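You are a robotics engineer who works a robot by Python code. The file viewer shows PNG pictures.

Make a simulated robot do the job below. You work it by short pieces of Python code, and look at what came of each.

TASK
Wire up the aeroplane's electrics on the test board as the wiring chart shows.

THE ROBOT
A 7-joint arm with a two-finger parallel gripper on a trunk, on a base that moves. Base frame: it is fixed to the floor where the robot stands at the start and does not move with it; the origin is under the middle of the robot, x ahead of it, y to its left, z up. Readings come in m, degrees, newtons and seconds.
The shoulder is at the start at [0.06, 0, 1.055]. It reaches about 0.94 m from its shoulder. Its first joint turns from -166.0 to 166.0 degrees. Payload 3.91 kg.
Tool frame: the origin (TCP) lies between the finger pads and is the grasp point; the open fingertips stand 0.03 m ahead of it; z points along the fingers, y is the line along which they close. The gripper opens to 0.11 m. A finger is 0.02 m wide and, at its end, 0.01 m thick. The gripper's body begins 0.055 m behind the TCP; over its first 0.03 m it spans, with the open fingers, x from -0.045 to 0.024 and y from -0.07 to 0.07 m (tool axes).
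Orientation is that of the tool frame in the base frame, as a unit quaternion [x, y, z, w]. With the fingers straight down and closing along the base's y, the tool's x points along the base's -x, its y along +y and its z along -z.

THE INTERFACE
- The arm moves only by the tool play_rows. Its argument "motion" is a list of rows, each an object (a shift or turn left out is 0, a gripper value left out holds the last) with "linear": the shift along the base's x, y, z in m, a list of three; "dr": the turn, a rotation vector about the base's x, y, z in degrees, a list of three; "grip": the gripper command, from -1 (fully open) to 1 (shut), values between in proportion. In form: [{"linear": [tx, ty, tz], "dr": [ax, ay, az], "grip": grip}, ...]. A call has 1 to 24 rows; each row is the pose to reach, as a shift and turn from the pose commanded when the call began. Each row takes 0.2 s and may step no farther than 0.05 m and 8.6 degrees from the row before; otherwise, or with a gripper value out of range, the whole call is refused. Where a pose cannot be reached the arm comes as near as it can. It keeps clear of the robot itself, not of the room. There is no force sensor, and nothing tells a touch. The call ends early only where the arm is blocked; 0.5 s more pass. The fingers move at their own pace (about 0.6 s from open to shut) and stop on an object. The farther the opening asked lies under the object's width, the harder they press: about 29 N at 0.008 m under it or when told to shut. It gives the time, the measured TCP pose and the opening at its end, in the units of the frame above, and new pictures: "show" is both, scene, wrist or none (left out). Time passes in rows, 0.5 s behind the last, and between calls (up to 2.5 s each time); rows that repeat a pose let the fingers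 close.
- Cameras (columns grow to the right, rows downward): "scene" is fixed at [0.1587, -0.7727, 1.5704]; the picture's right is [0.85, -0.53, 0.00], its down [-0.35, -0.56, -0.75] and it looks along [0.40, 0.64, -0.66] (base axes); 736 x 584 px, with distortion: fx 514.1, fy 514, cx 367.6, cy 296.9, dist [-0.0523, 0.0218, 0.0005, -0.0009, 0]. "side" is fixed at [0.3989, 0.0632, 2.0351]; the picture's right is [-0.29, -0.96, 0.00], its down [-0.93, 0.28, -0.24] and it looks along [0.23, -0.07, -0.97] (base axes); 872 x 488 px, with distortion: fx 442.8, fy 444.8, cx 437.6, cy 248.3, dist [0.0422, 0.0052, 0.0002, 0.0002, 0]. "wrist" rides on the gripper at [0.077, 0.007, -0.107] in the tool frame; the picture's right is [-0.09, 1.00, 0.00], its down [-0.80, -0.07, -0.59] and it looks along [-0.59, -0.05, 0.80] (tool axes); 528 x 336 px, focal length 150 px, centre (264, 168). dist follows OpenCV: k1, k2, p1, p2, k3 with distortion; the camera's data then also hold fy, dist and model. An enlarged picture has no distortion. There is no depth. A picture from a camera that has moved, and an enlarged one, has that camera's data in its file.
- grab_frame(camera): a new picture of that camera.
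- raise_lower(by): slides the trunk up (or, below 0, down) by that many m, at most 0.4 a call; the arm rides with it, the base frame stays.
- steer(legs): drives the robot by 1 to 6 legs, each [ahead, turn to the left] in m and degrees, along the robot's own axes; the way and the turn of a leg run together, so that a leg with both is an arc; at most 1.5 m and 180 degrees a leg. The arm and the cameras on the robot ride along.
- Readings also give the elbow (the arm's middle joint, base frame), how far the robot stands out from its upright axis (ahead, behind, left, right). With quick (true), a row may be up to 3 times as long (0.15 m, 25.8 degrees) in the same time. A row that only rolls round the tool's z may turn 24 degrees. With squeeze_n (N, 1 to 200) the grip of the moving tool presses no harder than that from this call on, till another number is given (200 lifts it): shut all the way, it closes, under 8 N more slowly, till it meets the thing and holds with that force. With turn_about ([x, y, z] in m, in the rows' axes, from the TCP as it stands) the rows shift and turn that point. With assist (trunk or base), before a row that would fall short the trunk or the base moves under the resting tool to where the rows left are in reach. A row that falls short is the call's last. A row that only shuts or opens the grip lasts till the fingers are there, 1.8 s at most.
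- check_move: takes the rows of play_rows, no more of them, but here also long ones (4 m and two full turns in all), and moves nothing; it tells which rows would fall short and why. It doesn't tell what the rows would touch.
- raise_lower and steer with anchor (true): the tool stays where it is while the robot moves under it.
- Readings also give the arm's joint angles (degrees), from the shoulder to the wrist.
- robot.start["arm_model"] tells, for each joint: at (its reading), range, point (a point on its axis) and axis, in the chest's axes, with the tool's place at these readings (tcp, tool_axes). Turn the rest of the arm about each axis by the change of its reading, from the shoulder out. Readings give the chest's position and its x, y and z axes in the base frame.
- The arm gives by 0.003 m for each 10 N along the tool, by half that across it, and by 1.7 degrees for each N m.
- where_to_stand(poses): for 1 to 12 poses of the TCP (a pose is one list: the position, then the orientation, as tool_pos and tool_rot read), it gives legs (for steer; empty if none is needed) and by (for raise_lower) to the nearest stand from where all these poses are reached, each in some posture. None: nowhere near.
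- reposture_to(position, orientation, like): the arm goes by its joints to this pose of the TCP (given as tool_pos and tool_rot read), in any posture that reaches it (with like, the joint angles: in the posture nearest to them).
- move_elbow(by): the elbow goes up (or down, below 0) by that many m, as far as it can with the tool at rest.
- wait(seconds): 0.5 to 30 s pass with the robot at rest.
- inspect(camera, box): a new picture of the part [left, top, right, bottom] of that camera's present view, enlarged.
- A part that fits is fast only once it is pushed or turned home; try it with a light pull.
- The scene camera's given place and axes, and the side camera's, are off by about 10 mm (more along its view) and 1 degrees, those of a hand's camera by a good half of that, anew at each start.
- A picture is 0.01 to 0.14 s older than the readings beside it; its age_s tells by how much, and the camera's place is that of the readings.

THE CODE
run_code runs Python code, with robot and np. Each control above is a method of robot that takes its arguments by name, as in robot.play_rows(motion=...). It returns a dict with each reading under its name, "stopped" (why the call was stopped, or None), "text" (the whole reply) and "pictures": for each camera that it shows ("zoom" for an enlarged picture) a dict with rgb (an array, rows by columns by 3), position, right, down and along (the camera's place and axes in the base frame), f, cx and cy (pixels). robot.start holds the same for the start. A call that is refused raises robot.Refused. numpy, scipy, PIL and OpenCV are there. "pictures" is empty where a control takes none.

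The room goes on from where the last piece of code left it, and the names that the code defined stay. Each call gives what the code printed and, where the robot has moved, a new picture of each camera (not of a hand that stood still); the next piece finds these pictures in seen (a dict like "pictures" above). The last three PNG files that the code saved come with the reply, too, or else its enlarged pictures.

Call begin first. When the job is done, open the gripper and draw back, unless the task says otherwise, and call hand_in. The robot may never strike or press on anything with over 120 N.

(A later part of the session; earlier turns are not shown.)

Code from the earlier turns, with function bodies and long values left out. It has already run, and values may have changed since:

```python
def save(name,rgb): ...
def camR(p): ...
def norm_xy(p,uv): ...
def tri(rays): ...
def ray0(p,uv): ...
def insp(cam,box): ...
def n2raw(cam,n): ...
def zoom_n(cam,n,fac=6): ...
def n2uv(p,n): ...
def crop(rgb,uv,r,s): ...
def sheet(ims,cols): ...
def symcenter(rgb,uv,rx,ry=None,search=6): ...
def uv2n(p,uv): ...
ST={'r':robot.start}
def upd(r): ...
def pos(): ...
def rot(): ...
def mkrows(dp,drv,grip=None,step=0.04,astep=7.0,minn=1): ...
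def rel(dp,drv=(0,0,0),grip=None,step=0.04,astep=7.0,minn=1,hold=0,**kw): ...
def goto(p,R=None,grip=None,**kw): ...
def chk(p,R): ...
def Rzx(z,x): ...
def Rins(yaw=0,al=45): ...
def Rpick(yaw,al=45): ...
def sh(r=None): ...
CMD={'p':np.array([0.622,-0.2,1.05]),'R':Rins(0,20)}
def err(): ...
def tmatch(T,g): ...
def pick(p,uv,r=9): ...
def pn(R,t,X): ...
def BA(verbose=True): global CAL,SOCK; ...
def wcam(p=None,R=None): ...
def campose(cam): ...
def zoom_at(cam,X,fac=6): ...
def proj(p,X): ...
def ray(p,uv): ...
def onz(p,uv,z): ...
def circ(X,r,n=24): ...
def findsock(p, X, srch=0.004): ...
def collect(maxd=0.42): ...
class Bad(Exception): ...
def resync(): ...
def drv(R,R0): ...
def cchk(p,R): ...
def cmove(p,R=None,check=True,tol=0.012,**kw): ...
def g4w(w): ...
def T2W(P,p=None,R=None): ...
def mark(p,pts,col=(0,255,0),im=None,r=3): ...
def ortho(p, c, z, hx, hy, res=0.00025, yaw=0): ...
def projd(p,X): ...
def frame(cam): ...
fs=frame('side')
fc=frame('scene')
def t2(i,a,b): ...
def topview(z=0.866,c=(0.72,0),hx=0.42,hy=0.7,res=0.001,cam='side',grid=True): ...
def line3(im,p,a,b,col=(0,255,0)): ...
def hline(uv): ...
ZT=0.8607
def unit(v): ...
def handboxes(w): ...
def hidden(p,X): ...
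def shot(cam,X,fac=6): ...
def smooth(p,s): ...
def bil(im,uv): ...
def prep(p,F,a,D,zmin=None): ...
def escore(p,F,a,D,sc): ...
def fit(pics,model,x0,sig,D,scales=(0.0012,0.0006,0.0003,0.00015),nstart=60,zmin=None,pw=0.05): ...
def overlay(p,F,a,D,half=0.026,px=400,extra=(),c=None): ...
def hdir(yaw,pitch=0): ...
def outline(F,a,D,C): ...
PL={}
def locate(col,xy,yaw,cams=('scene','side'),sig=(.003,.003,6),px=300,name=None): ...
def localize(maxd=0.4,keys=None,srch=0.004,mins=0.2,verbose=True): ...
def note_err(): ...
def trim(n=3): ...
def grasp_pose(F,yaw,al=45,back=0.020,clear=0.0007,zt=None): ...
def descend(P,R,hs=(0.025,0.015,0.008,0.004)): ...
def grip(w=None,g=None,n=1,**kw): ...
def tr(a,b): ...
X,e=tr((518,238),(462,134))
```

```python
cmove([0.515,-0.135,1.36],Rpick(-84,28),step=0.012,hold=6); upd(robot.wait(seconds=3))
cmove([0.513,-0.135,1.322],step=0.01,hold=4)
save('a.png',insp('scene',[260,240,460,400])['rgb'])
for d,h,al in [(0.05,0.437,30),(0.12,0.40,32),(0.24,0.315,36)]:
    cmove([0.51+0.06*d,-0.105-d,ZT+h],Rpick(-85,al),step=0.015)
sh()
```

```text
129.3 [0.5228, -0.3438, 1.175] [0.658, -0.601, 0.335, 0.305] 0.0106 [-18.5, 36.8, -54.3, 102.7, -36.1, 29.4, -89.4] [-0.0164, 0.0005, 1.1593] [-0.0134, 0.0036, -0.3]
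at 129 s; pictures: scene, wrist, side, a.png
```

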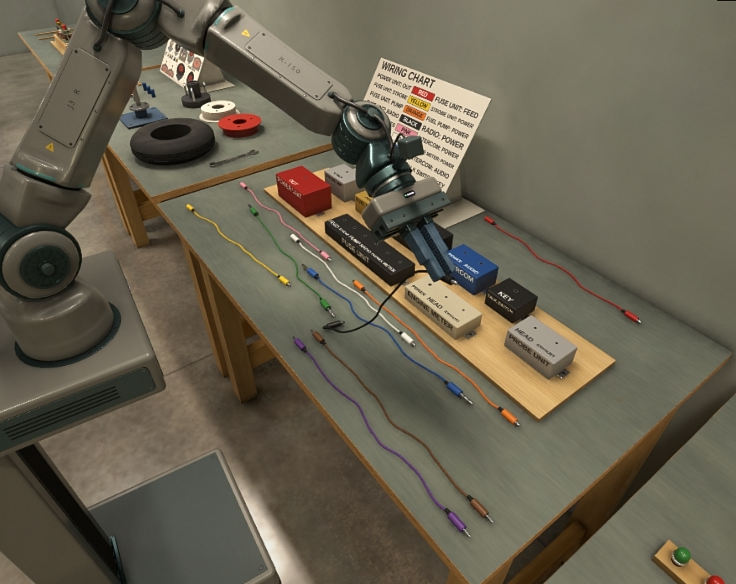

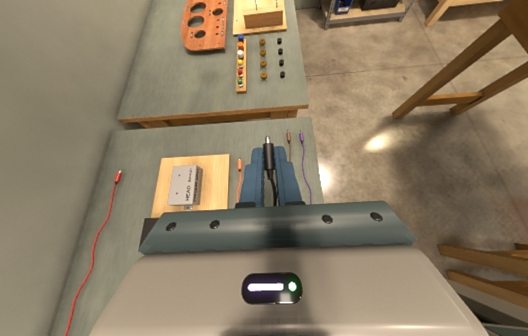

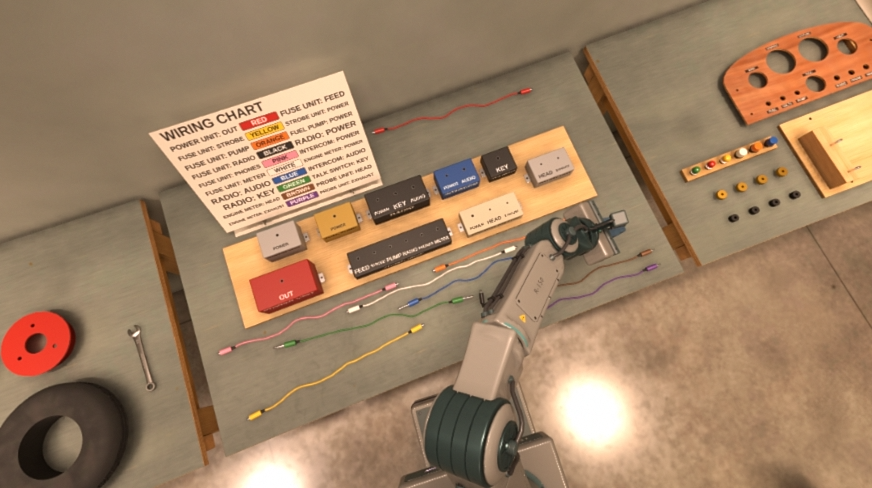

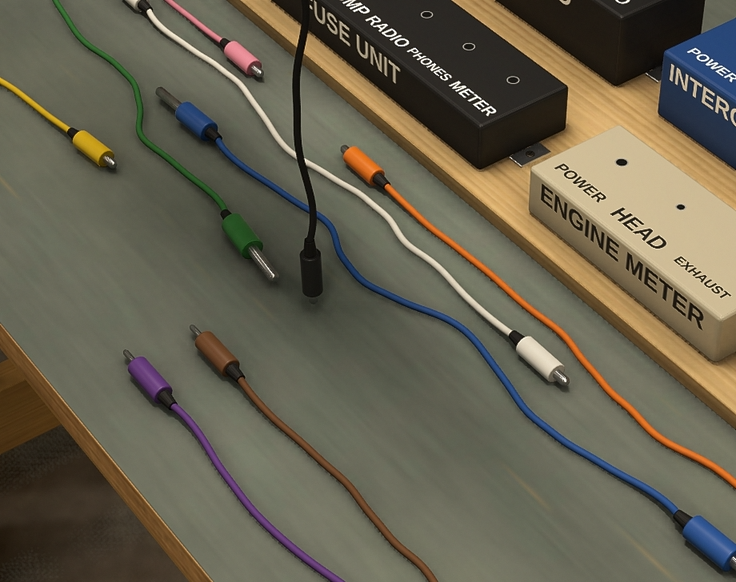

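```python
save('a.png',insp('scene',[280,240,460,380])['rgb'])
cmove([0.532,-0.465,ZT+0.19],Rpick(-85,40),step=0.015,hold=3)
save('b.png',insp('scene',[280,240,500,420])['rgb'])
```

```text
at 132 s; pictures: scene, wrist, side, a.png, b.png
```

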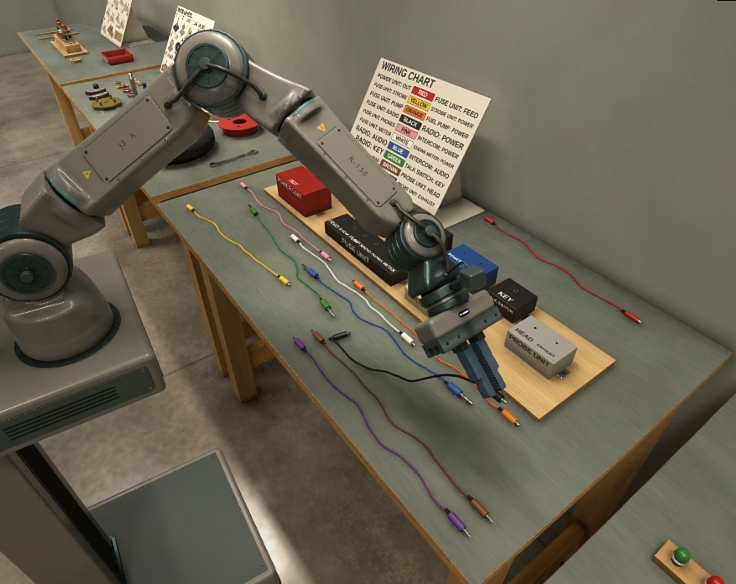

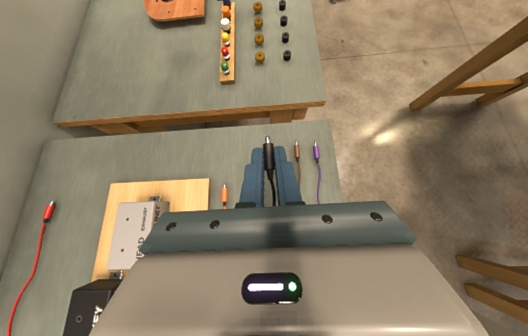

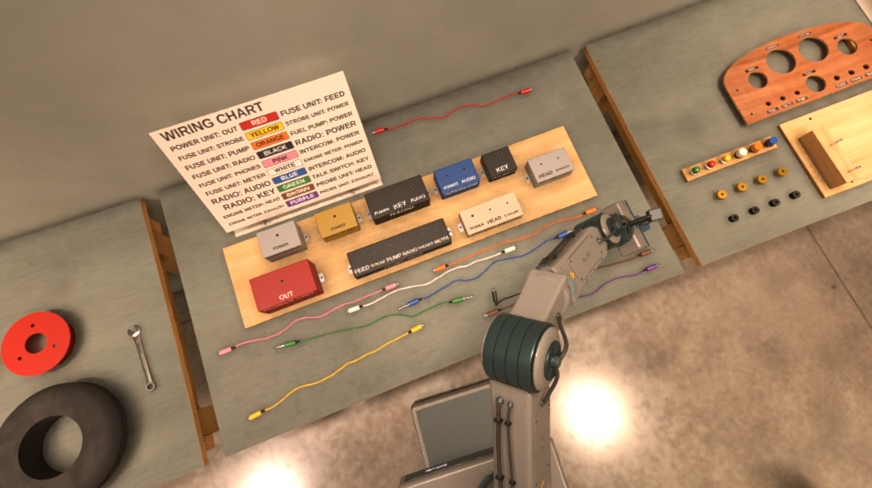

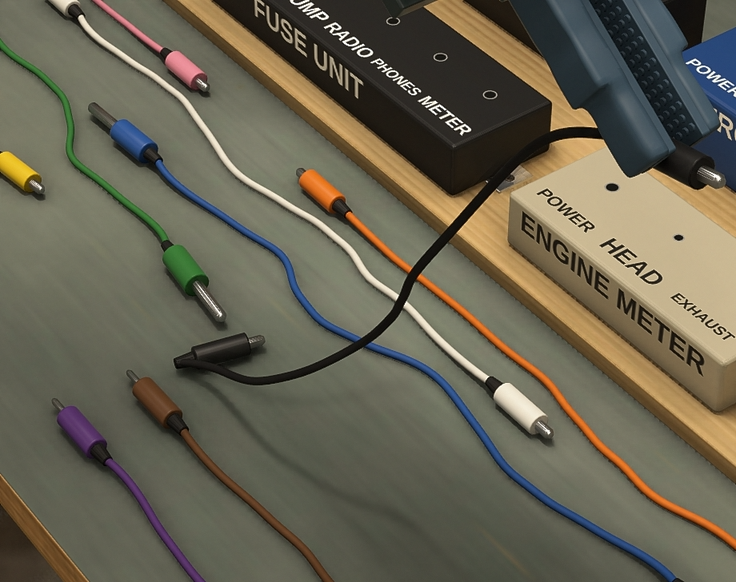

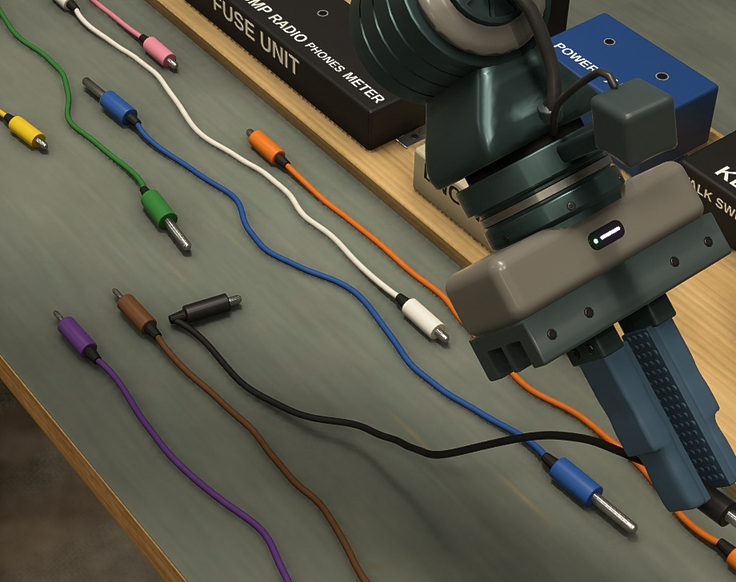

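```python
cmove([0.54,-0.515,ZT+0.08],Rpick(-85,45),step=0.015,hold=3); note_err()
P=np.array([0.542,-0.525,ZT+0.0295]); print(descend(P,Rpick(-85,45),hs=(0.025,0.012,0.004)))
grip(w=0.026); cmove(P+[0,0.0,0.05],step=0.015); cmove([0.52,-0.40,1.08],Rpick(-80,70))
cmove([0.42,-0.1,1.2],Rins(0,5)); sh()
save('top.png',topview())
```

```text
(array([ 1.3,  1.6, -0.1]), array([-0.3 ,  0.29, -0.04]))
146.2 [0.4189, -0.0967, 1.2004] [-0.001, 0.999, 0.003, 0.044] 0.0264 [4.9, 1.2, -10.1, 117.4, 2.2, 56.6, -16.6] [-0.0162, 0.0008, 1.1596] [-0.0134, 0.0036, -0.3]
at 146 s; pictures: scene, wrist, side, top.png
```

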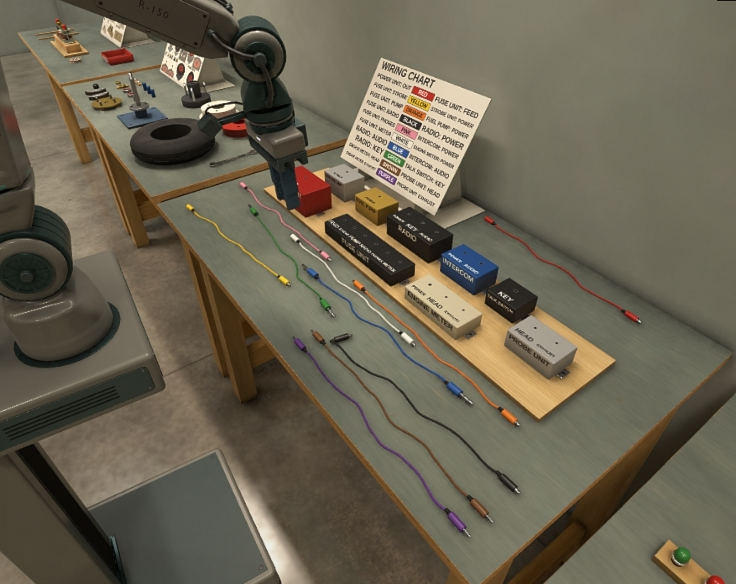

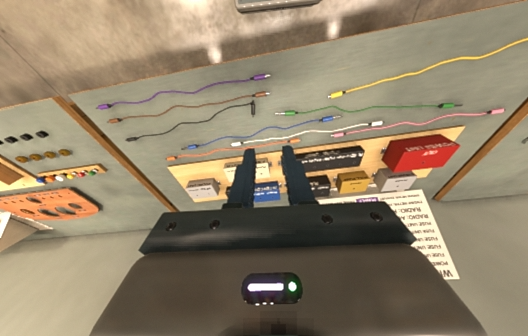

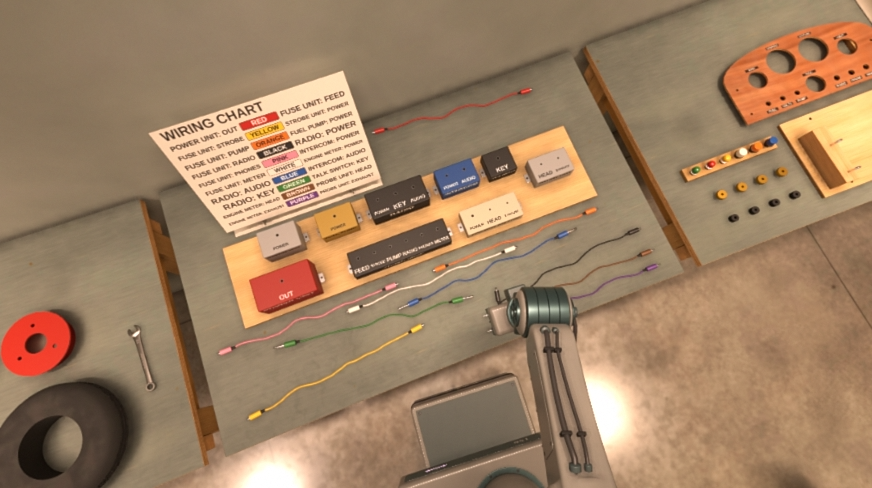

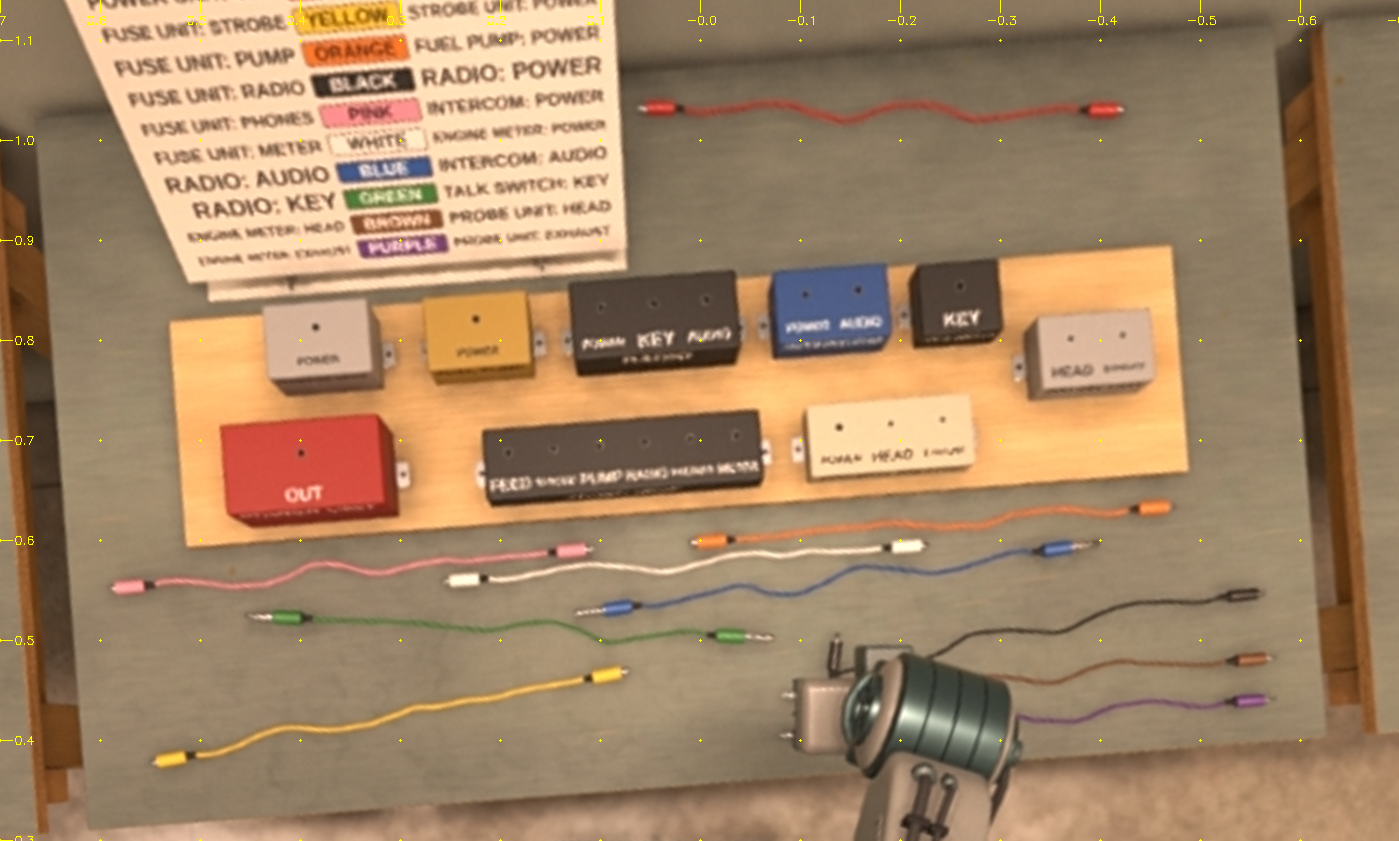

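```python
cmove([0.42,-0.15,1.25],Rins(0,5))
r=upd(robot.steer(legs=[[0.35,0]])); resync(); sh()
F,yaw=PL['redL']; P,R=grasp_pose(F,yaw)
cmove([0.85,-0.12,1.15],Rpick(120,90),grip=g4w(0.032))
print(cchk(P+[0,-0.05,0.1],R))
cmove([0.98,-0.08,1.05],Rpick(yaw,60)); sh()
cmove(P+[0,-0.01,0.06],R,hold=3); sh(); print(ST['r']['elbow'])
save('a.png',shot('scene',P,3)['rgb'])
```

```text
149.3 [0.7551, -0.1564, 1.2496] [0.005, 0.999, 0.002, 0.043] 0.0264 [8.8, 1.1, -13.6, 109.1, 2.7, 65.4, -24.0] [0.3222, -0.0032, 1.1588] [0.3248, -0.001, -1.2]
every row is in reach
153.4 [0.9794, -0.0802, 1.0472] [0.686, 0.679, 0.184, -0.185] 0.0324 [11.0, 48.4, -8.0, 74.9, 36.8, 71.6, 56.2] [0.3219, -0.0029, 1.1606] [0.3248, -0.001, -1.2]
154.8 [1.0274, 0.0081, 0.9508] [0.658, 0.649, 0.275, -0.263] 0.0324 [11.1, 64.7, 1.0, 64.5, 47.0, 69.0, 54.1] [0.323, -0.0032, 1.1599] [0.3247, -0.001, -1.2]
[0.739, -0.0778, 1.2854]
at 155 s; pictures: scene, wrist, side, a.png
```

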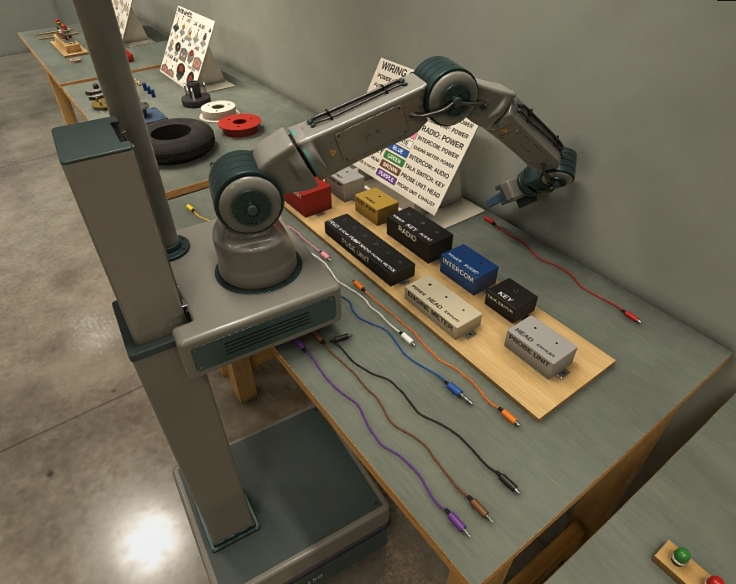

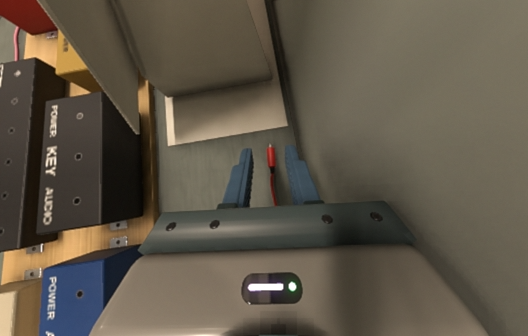

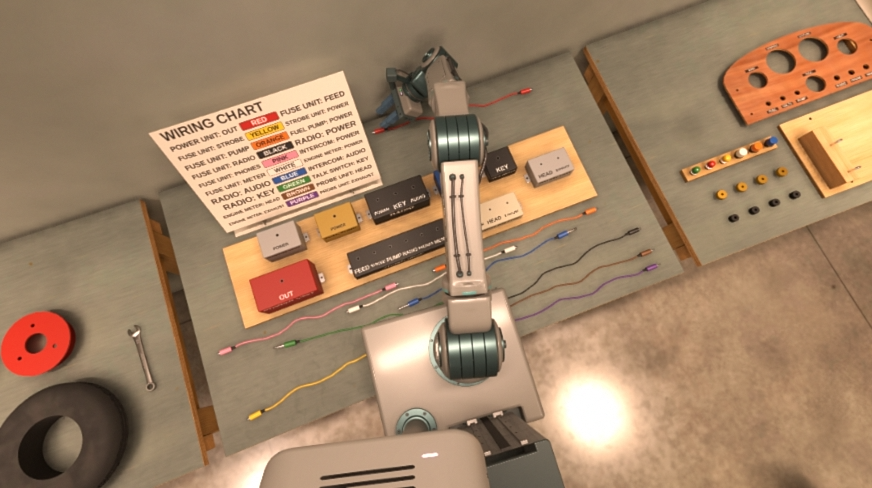

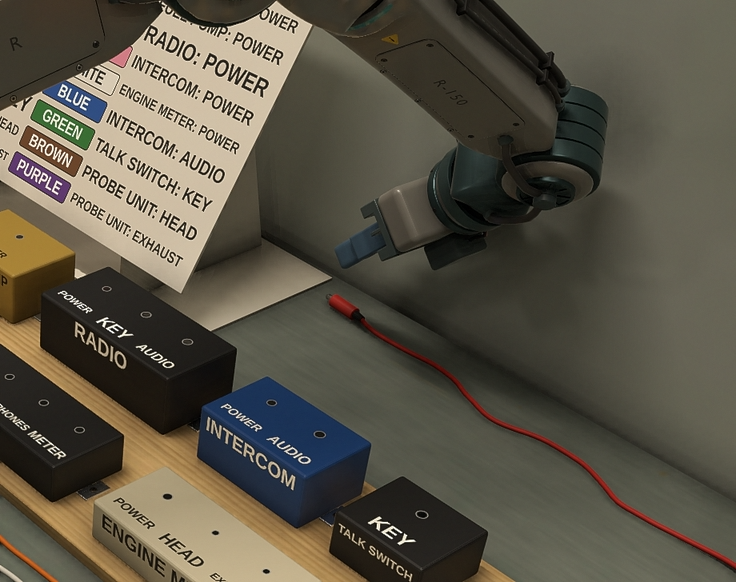

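```python
print(err())
q=insp('wrist',[200,0,464,168]); q['R'],q['t']=wcam(); save('a.png',q['rgb'])
p=shot('side',T2W([0,0,-0.12]),5); save('b.png',p['rgb'])
p2=shot('scene',[1.11,-0.55,0.86],4); save('c.png',p2['rgb'])
```

```text
(array([-3. , -0.3,  1.1]), array([-0.26, -0.62, -0.5 ]))
at 155 s; pictures: a.png, b.png, c.png
```

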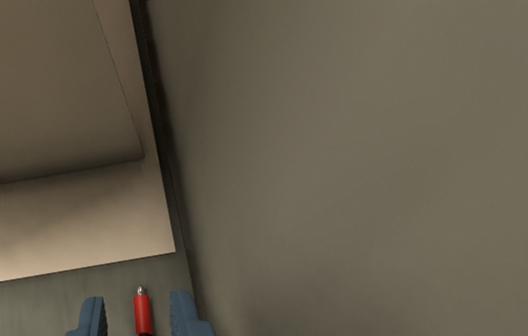

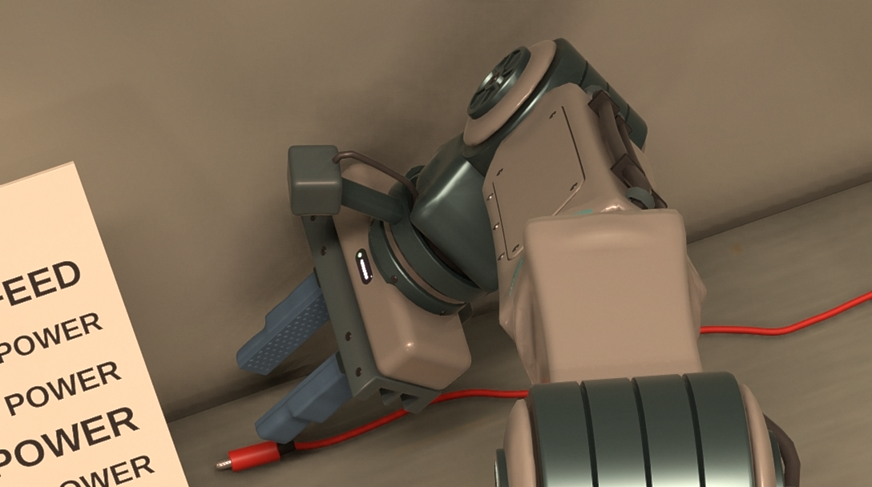

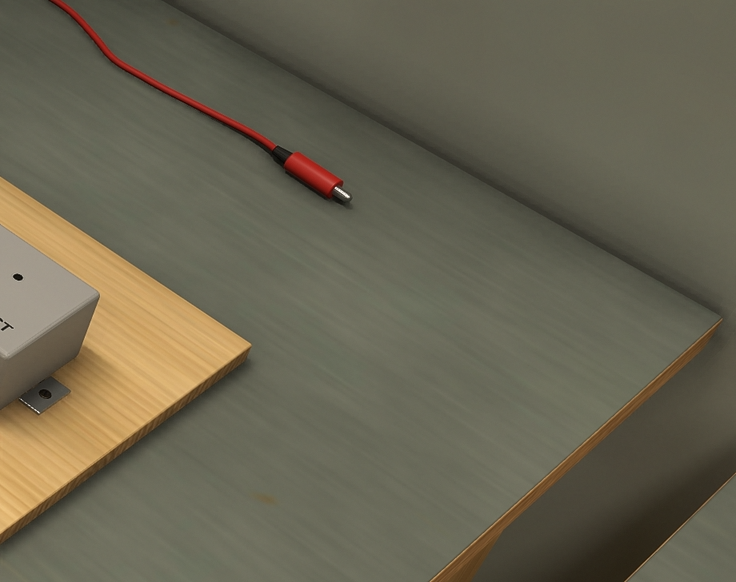

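```python
for uv in [(190,280),(172,180),(147,50)]: print(onz(q,uv,ZT))
print(onz(p2,(722,319),ZT),onz(p2,(170,5),ZT))
for i in range(3):
    cmove(CMD['p']+[-0.008,0,0],hold=3); print(err())
```

```text
[1.069  0.0644 0.8607]
[1.0636 0.1487 0.8607]
[1.0543 0.2733 0.8607]
[ 1.1161 -0.578   0.8607] [ 1.0933 -0.2586  0.8607]
(array([-1.4, -0.8, -0.4]), array([-0.28, -0.05, -0.17]))
(array([-1. , -1.2, -0.8]), array([-0.36, -0.12, -0.21]))
(array([-1.7, -0.7, -0.2]), array([-0.28, -0.05, -0.17]))
at 158 s; pictures: scene, wrist, side
```

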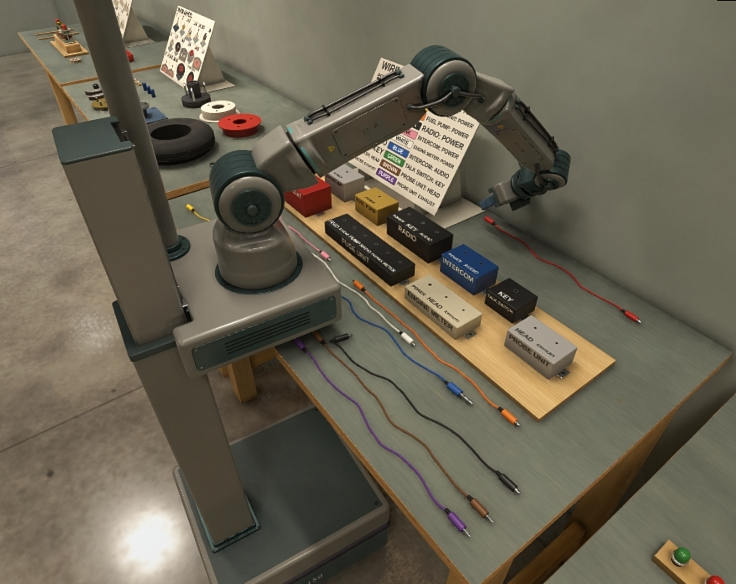

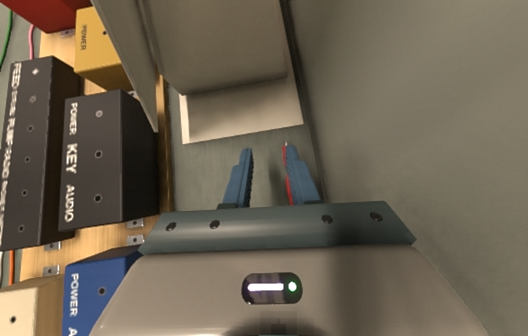

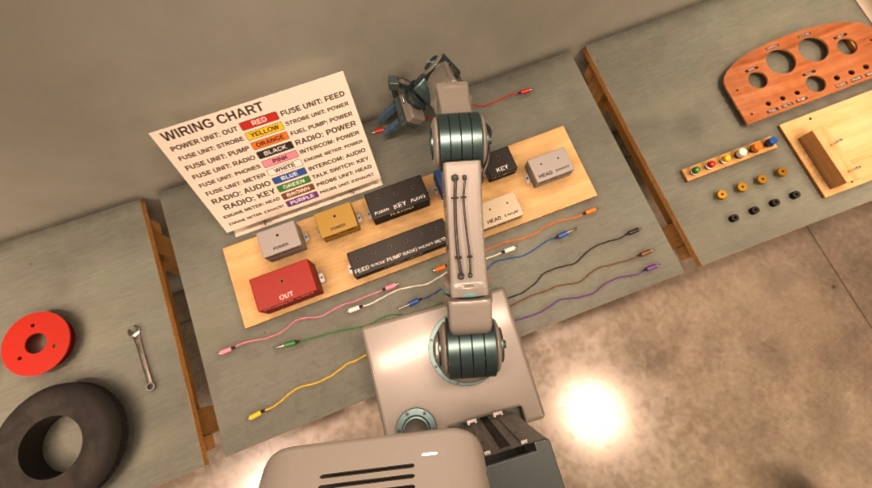

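```python
F,yaw=PL['redL']; G=F-0.018*hdir(yaw); y2=69
P,R=grasp_pose(G+0.018*hdir(y2),y2,back=0.018); print(P)
cmove(P+[-0.01,0,0.05],R,hold=3); cmove(P+[0,0,0.035],R,hold=3); print(err()); note_err(); trim(1)
print(descend(P,R))
q=shot('wrist',F,3)
print(grip(w=0.018)); print(grip(g=1,n=3)); print(err())
save('a.png',sheet([q['rgb'],shot('wrist',F,3)['rgb']],2))
```

```text
[1.0255 0.0213 0.8897]
(array([-0.8, -0.1,  1.6]), array([-0.25,  0.17,  0.06]))
(array([ 0.3, -0. ,  1. ]), array([ 0.09,  0.01, -0.16]))
0.0183
0.0105
(array([ 0.4, -0. ,  1.1]), array([ 0.09,  0.01, -0.16]))
at 167 s; pictures: scene, wrist, side, a.png
```

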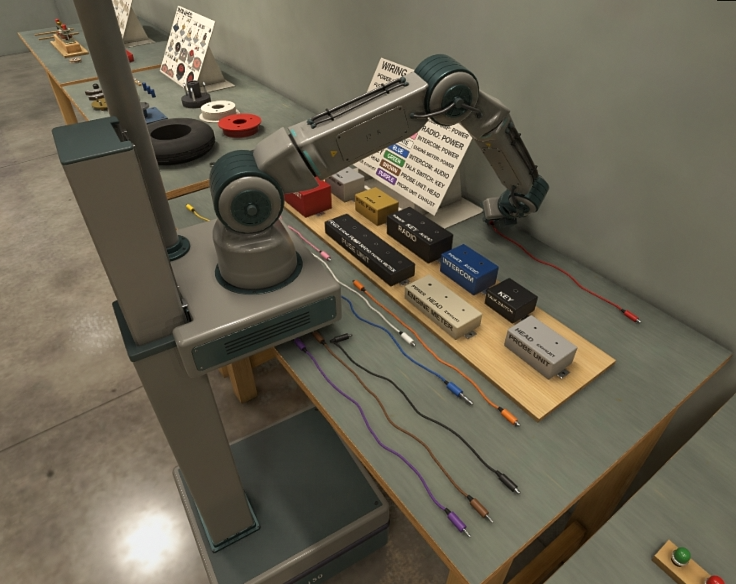

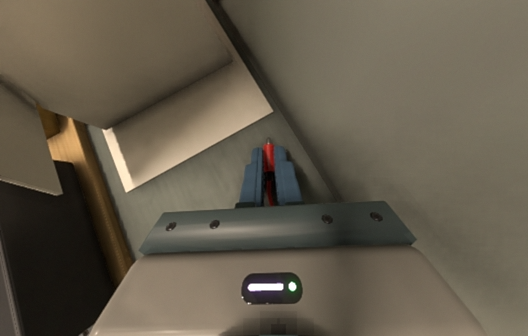

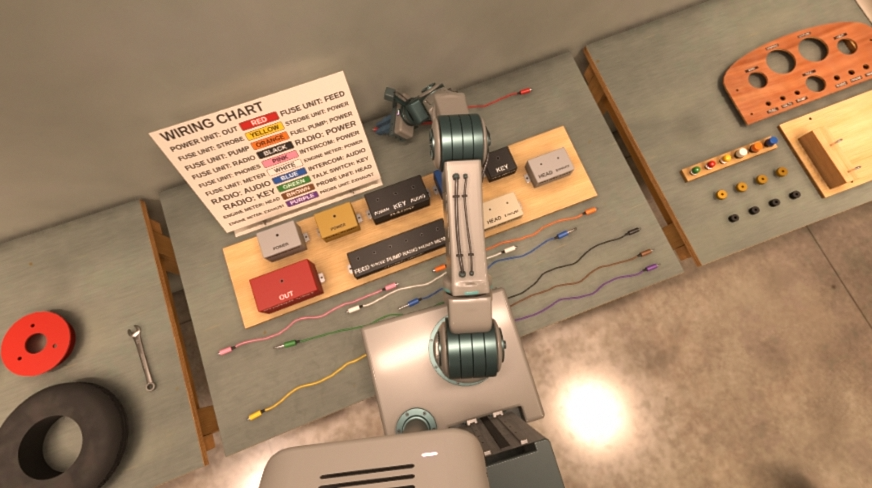

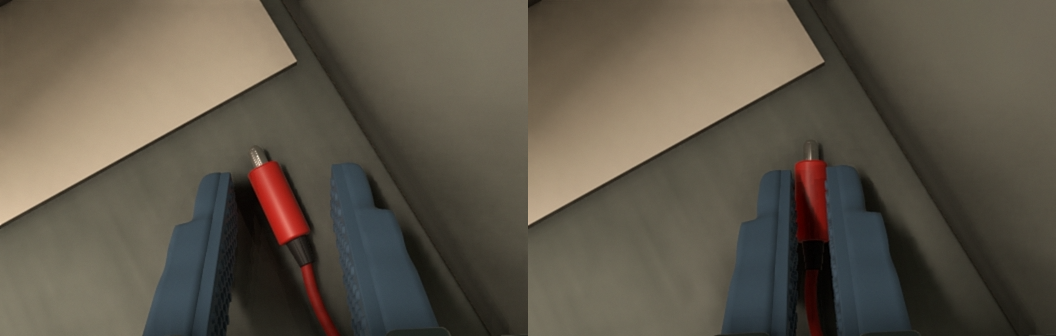

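```python
cmove(CMD['p']+[-0.012,-0.01,0.04],step=0.02)
cmove([0.98,-0.06,1.05],Rpick(60,42),step=0.025)
cmove([0.97,-0.17,1.18],Rpick(50,35),step=0.025)
cmove([0.96,-0.25,1.28],Rpick(45,30),step=0.02)
cmove([0.96,-0.26,1.36],Rpick(45,28),step=0.015)
cmove([0.93,-0.22,1.43],Rpick(45,25),step=0.015,hold=5); sh()
```

```text
177.7 [0.9322, -0.2196, 1.4322] [0.78, 0.322, 0.495, -0.205] 0.0105 [37.2, 24.4, -2.5, 67.1, 65.9, 85.2, 90.6] [0.3233, -0.0033, 1.16] [0.3248, -0.001, -1.2]
at 178 s; pictures: scene, wrist, side
```

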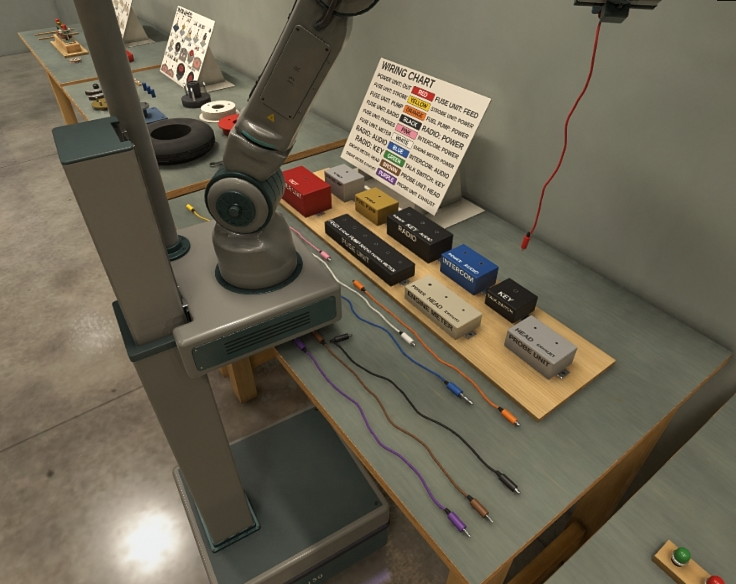

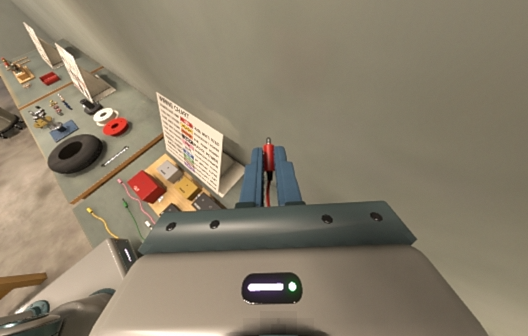

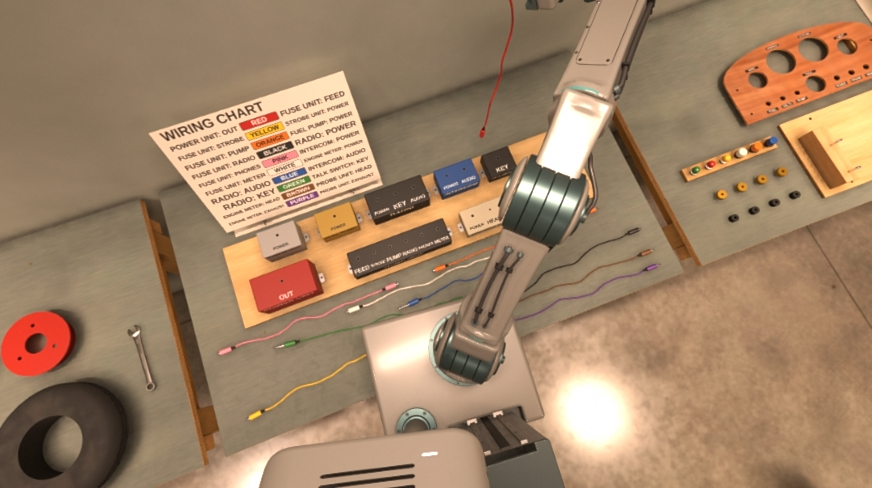

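```python
X,e=tr((523,250),(481,137)); print(X,e,X-pos())
r=upd(robot.steer(legs=[[-0.33,0]])); upd(robot.wait(seconds=1)); resync(); sh()
cmove([0.58,0.1,1.43],Rpick(10,25),step=0.025)
for yw in [-30,-50,-70,-90]:
    print(yw,cchk([0.46,0.52,1.33],Rpick(yw,30)),'|',cchk([0.48,0.2,0.9],Rpick(yw,45)))
```

```text
[ 0.8787 -0.2083  0.9742] [0.0004698672514334032, 0.00046986725143322386] [-0.0535  0.0113 -0.458 ]
183.6 [0.5966, -0.2195, 1.4316] [0.782, 0.316, 0.497, -0.201] 0.0105 [37.2, 24.4, -2.5, 67.2, 65.9, 85.2, 90.6] [-0.0091, 0.0054, 1.1588] [-0.004, 0.0071, -1.9]
-30 would fall short: row 1 (row 1: joint 2, 7 at its end (1 is at the shoulder); short by 0.232 m and 21.0 degrees; another posture of the arm reaches the last pose; with assist the robot looks for a place from which the rows are in reach) | every row is in reach
-50 would fall short: row 1 (row 1: joint 2, 7 at its end (1 is at the shoulder); short by 0.27 m and 36.0 degrees; no clear posture reaches the last pose from here; it does with the tool turned by [10.0, -12.0, 26.0] degrees about the base axes; with assist the robot looks for a place from which the rows are in reach) | would fall short: row 1 (row 1: joint 2, 7 at its end (1 is at the shoulder); short by 0.206 m and 24.0 degrees; another posture of the arm reaches the last pose; with assist the robot looks for a place from which the rows are in reach)
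-70 would fall short: row 1 (row 1: joint 2, 7 at its end (1 is at the shoulder); short by 0.297 m and 53.0 degrees; no clear posture reaches the last pose from here; with assist the robot looks for a place from which the rows are in reach) | would fall short: row 1 (row 1: joint 2, 7 at its end (1 is at the shoulder); short by 0.284 m and 42.0 degrees; another posture of the arm reaches the last pose; with assist the robot looks for a place from which the rows are in reach)
-90 would fall short: row 1 (row 1: joint 2, 7 at its end (1 is at the shoulder); short by 0.318 m and 71.0 degrees; no clear posture reaches the last pose from here; with assist the robot looks for a place from which the rows are in reach) | would fall short: row 1 (row 1: joint 2, 7 at its end (1 is at the shoulder); short by 0.332 m and 62.0 degrees; another posture of the arm reaches the last pose; with assist the robot looks for a place from which the rows are in reach)
at 187 s; pictures: scene, wrist, side
```

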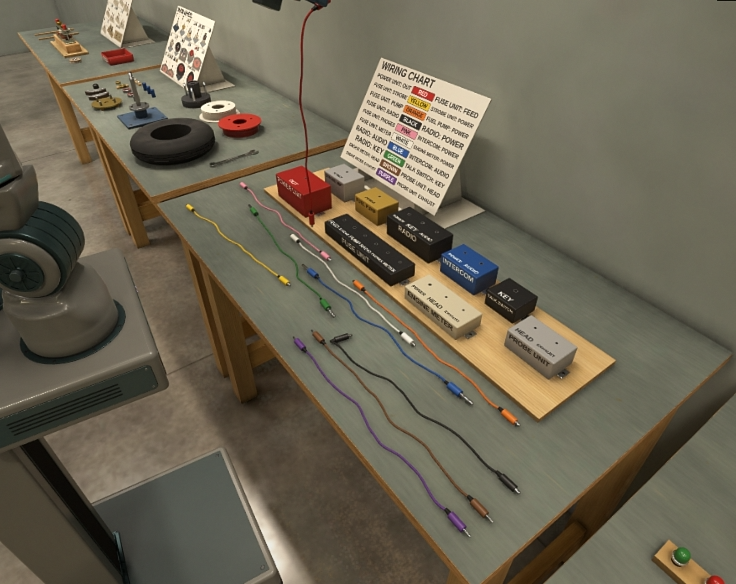

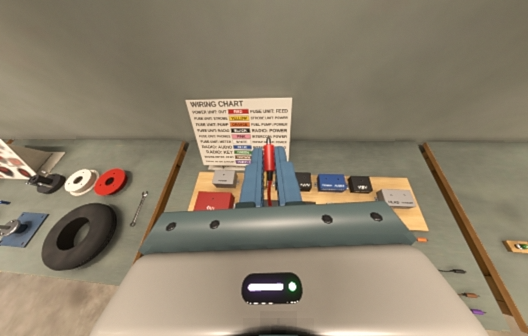

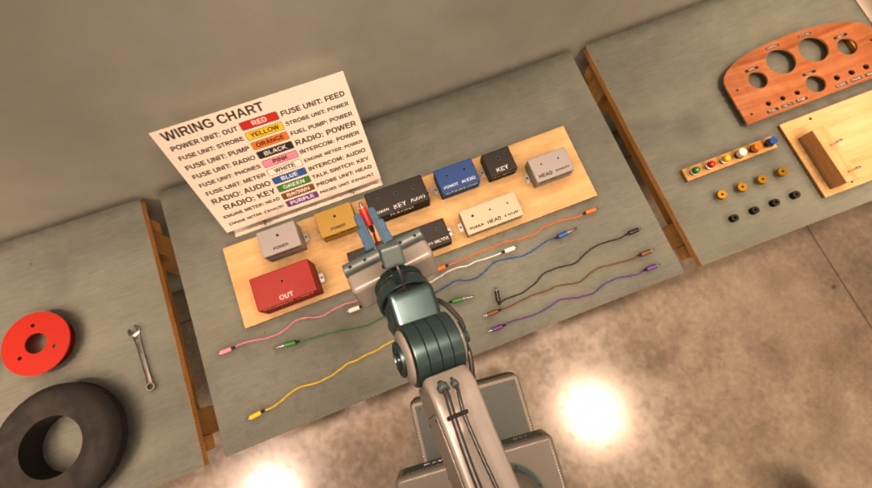

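```python
cmove([0.52,0.19,1.40],Rpick(70,28),step=0.02)
cmove([0.49,0.20,1.345],Rpick(90,30),step=0.012,hold=3); upd(robot.wait(seconds=6)); sh()
pa=shot('scene',[0.48,0.17,0.9],5); pb=shot('side',[0.48,0.17,0.9],5); save('a.png',sheet([pa['rgb'],pb['rgb']],2))
```

```text
198.4 [0.4902, 0.2005, 1.3451] [0.612, 0.612, 0.353, -0.354] 0.0105 [4.1, 8.9, 9.6, 100.8, 60.9, 77.0, 74.6] [-0.0091, 0.0055, 1.1588] [-0.004, 0.0071, -1.9]
at 198 s; pictures: scene, wrist, side, a.png
```

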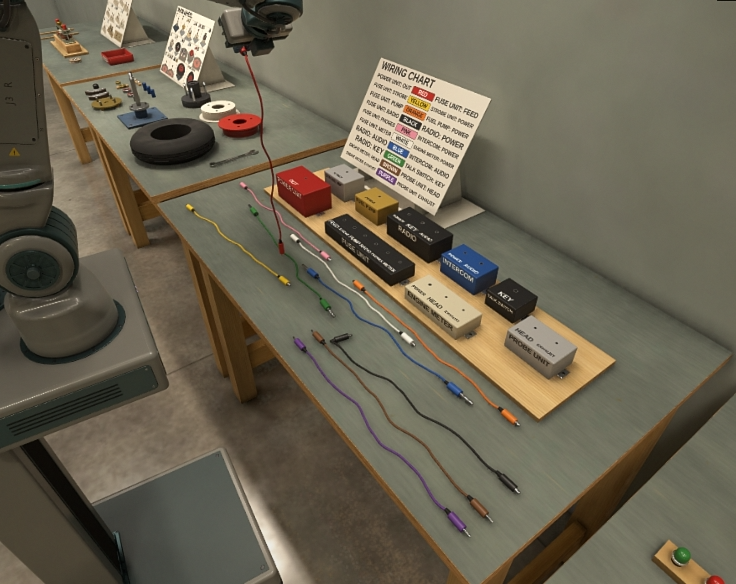

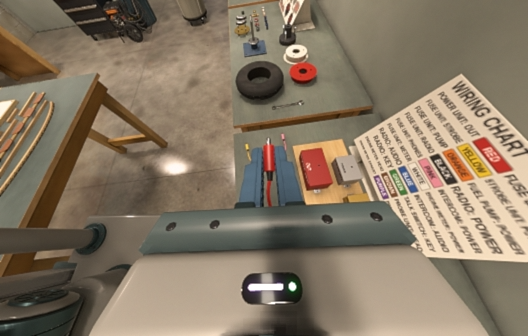

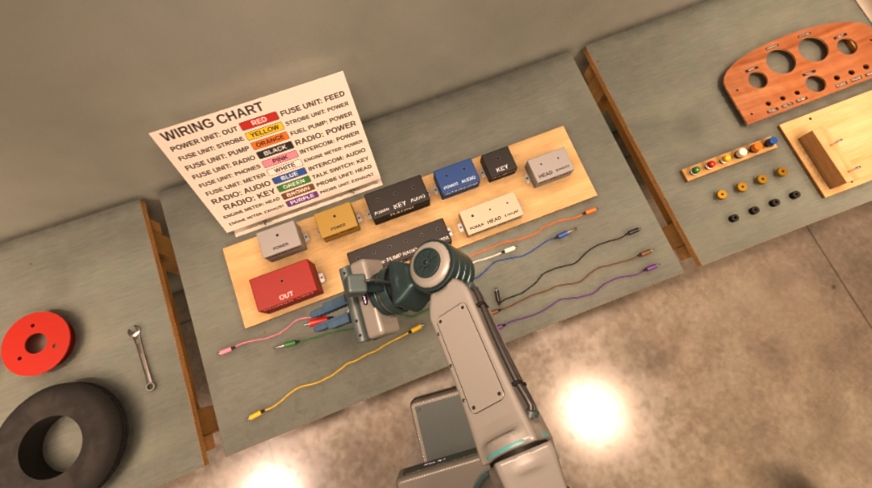

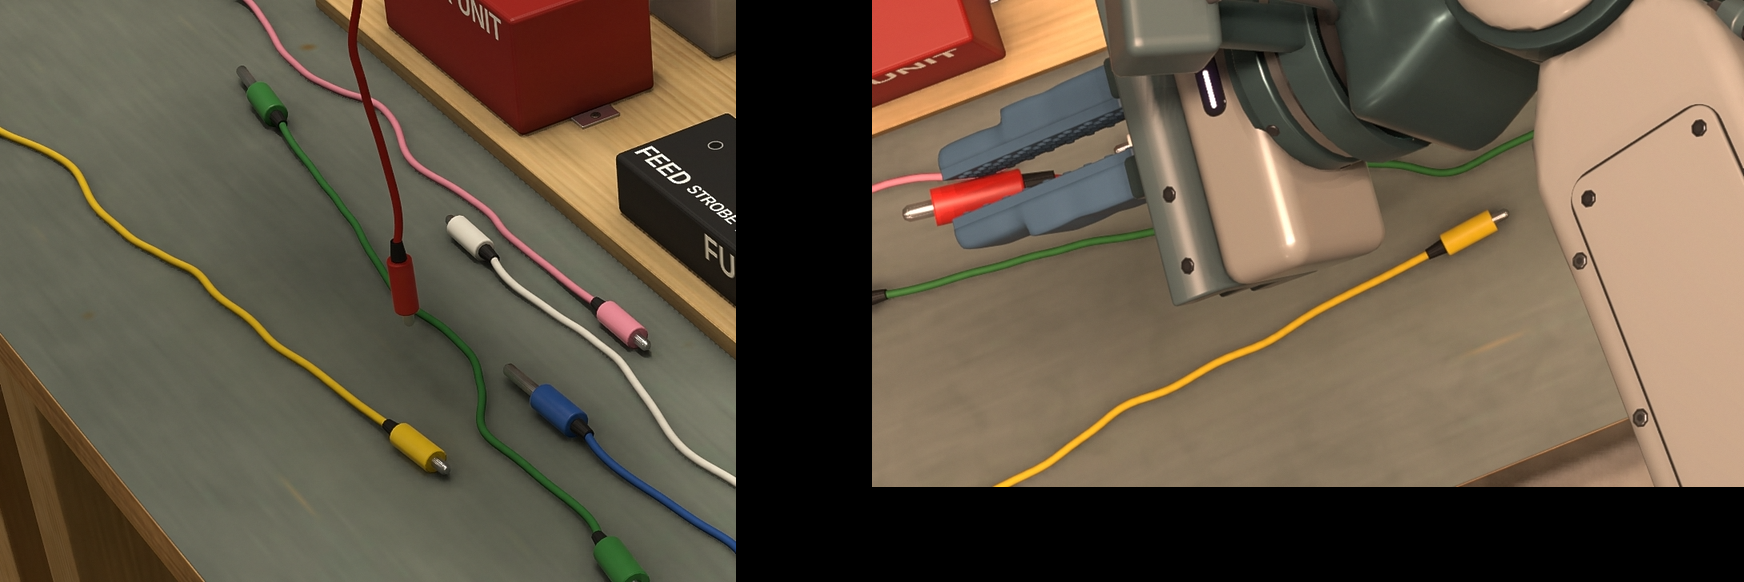

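```python
X=onz(pa,(409,326),0.885); print(X)
d0=np.array([0.483,0.135])-X[:2]; print(d0)
B=CMD['p'][:2]+np.clip(d0,-0.05,0.05)
cmove([B[0],B[1],1.335],step=0.006,hold=6)
cmove([B[0],B[1]+0.01,1.318],step=0.006)
for d,h,al in [(0.06,0.447,30),(0.13,0.41,32),(0.23,0.32,36)]:
    cmove([B[0]-0.07*d,B[1]+d,ZT+h],Rpick(92,al),step=0.015)
sh(); save('a.png',shot('scene',[0.48,0.25,0.9],4)['rgb'])
```

```text
[0.4918 0.1557 0.885 ]
[-0.0088 -0.0207]
207.6 [0.4642, 0.4082, 1.1785] [0.618, 0.642, 0.315, -0.326] 0.0105 [-16.1, 24.6, 19.6, 105.9, 66.2, 41.8, 69.5] [-0.0091, 0.0056, 1.1588] [-0.004, 0.0071, -1.9]
at 208 s; pictures: scene, wrist, side, a.png
```

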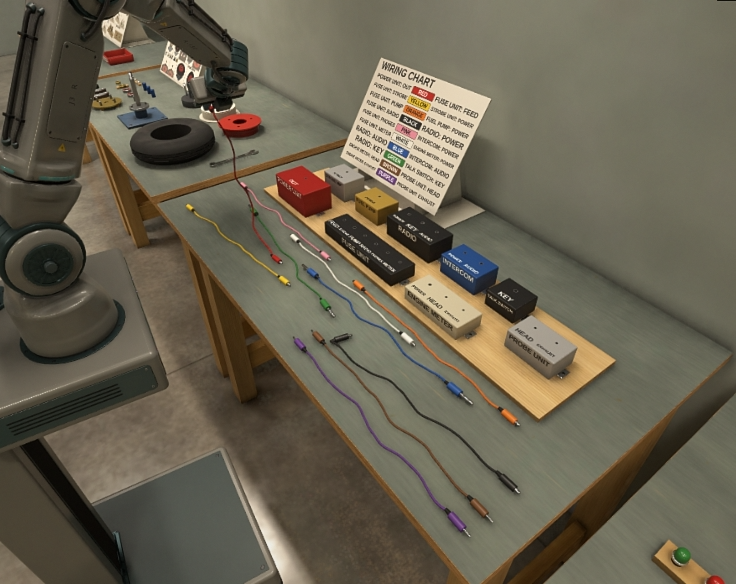

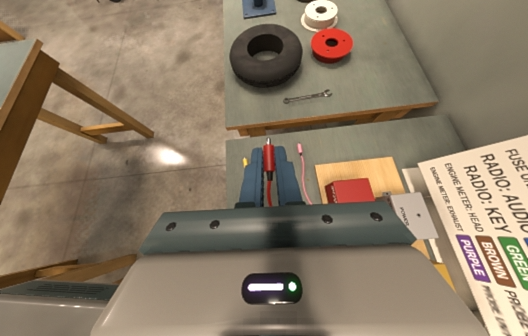

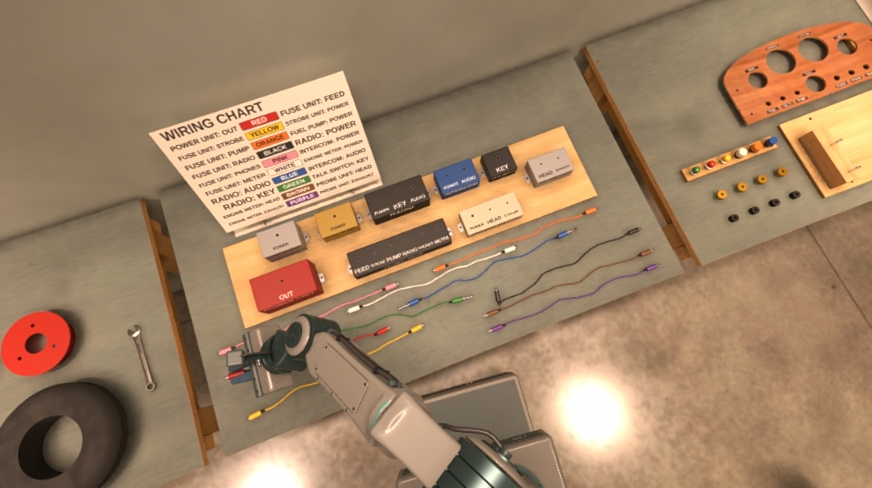

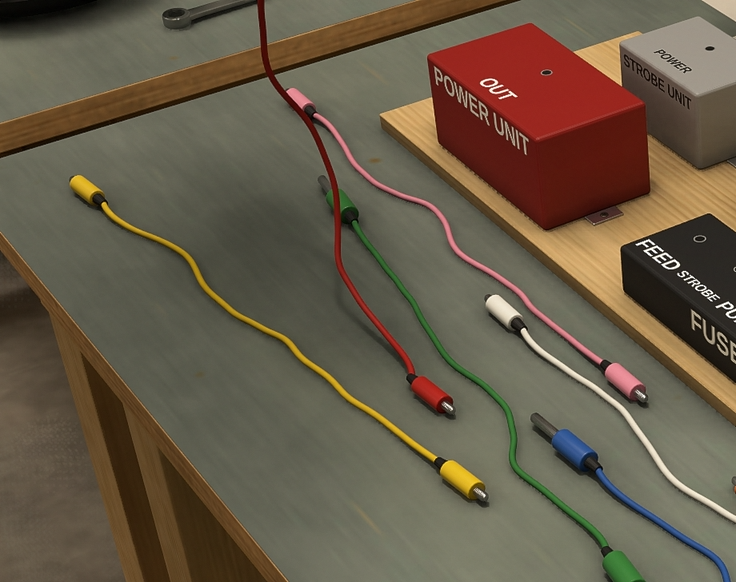

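```python
cmove([0.462,0.50,ZT+0.19],Rpick(92,40),step=0.015)
cmove([0.462,0.55,ZT+0.08],Rpick(90,45),step=0.015,hold=3)
P=np.array([0.462,0.553,ZT+0.0295]); print(descend(P,Rpick(90,45),hs=(0.025,0.012,0.004)))
grip(w=0.026); cmove(P+[0,0.0,0.05],step=0.015); cmove([0.45,0.40,1.08],Rpick(100,75))
cmove([0.42,0.1,1.2],Rins(0,5)); cmove([0.30,-0.2,1.2],Rins(0,5)); sh()
save('top.png',topview())
```

```text
(array([-0.6,  0.3,  1.6]), array([ 0.15, -0.07, -0.03]))
226.7 [0.2964, -0.1979, 1.2003] [-0.001, 0.999, 0.0, 0.043] 0.0259 [-18.4, -14.8, -49.7, 127.7, -10.2, 58.2, -27.7] [-0.0079, 0.0054, 1.159] [-0.004, 0.0071, -1.9]
at 227 s; pictures: scene, wrist, side, top.png
```

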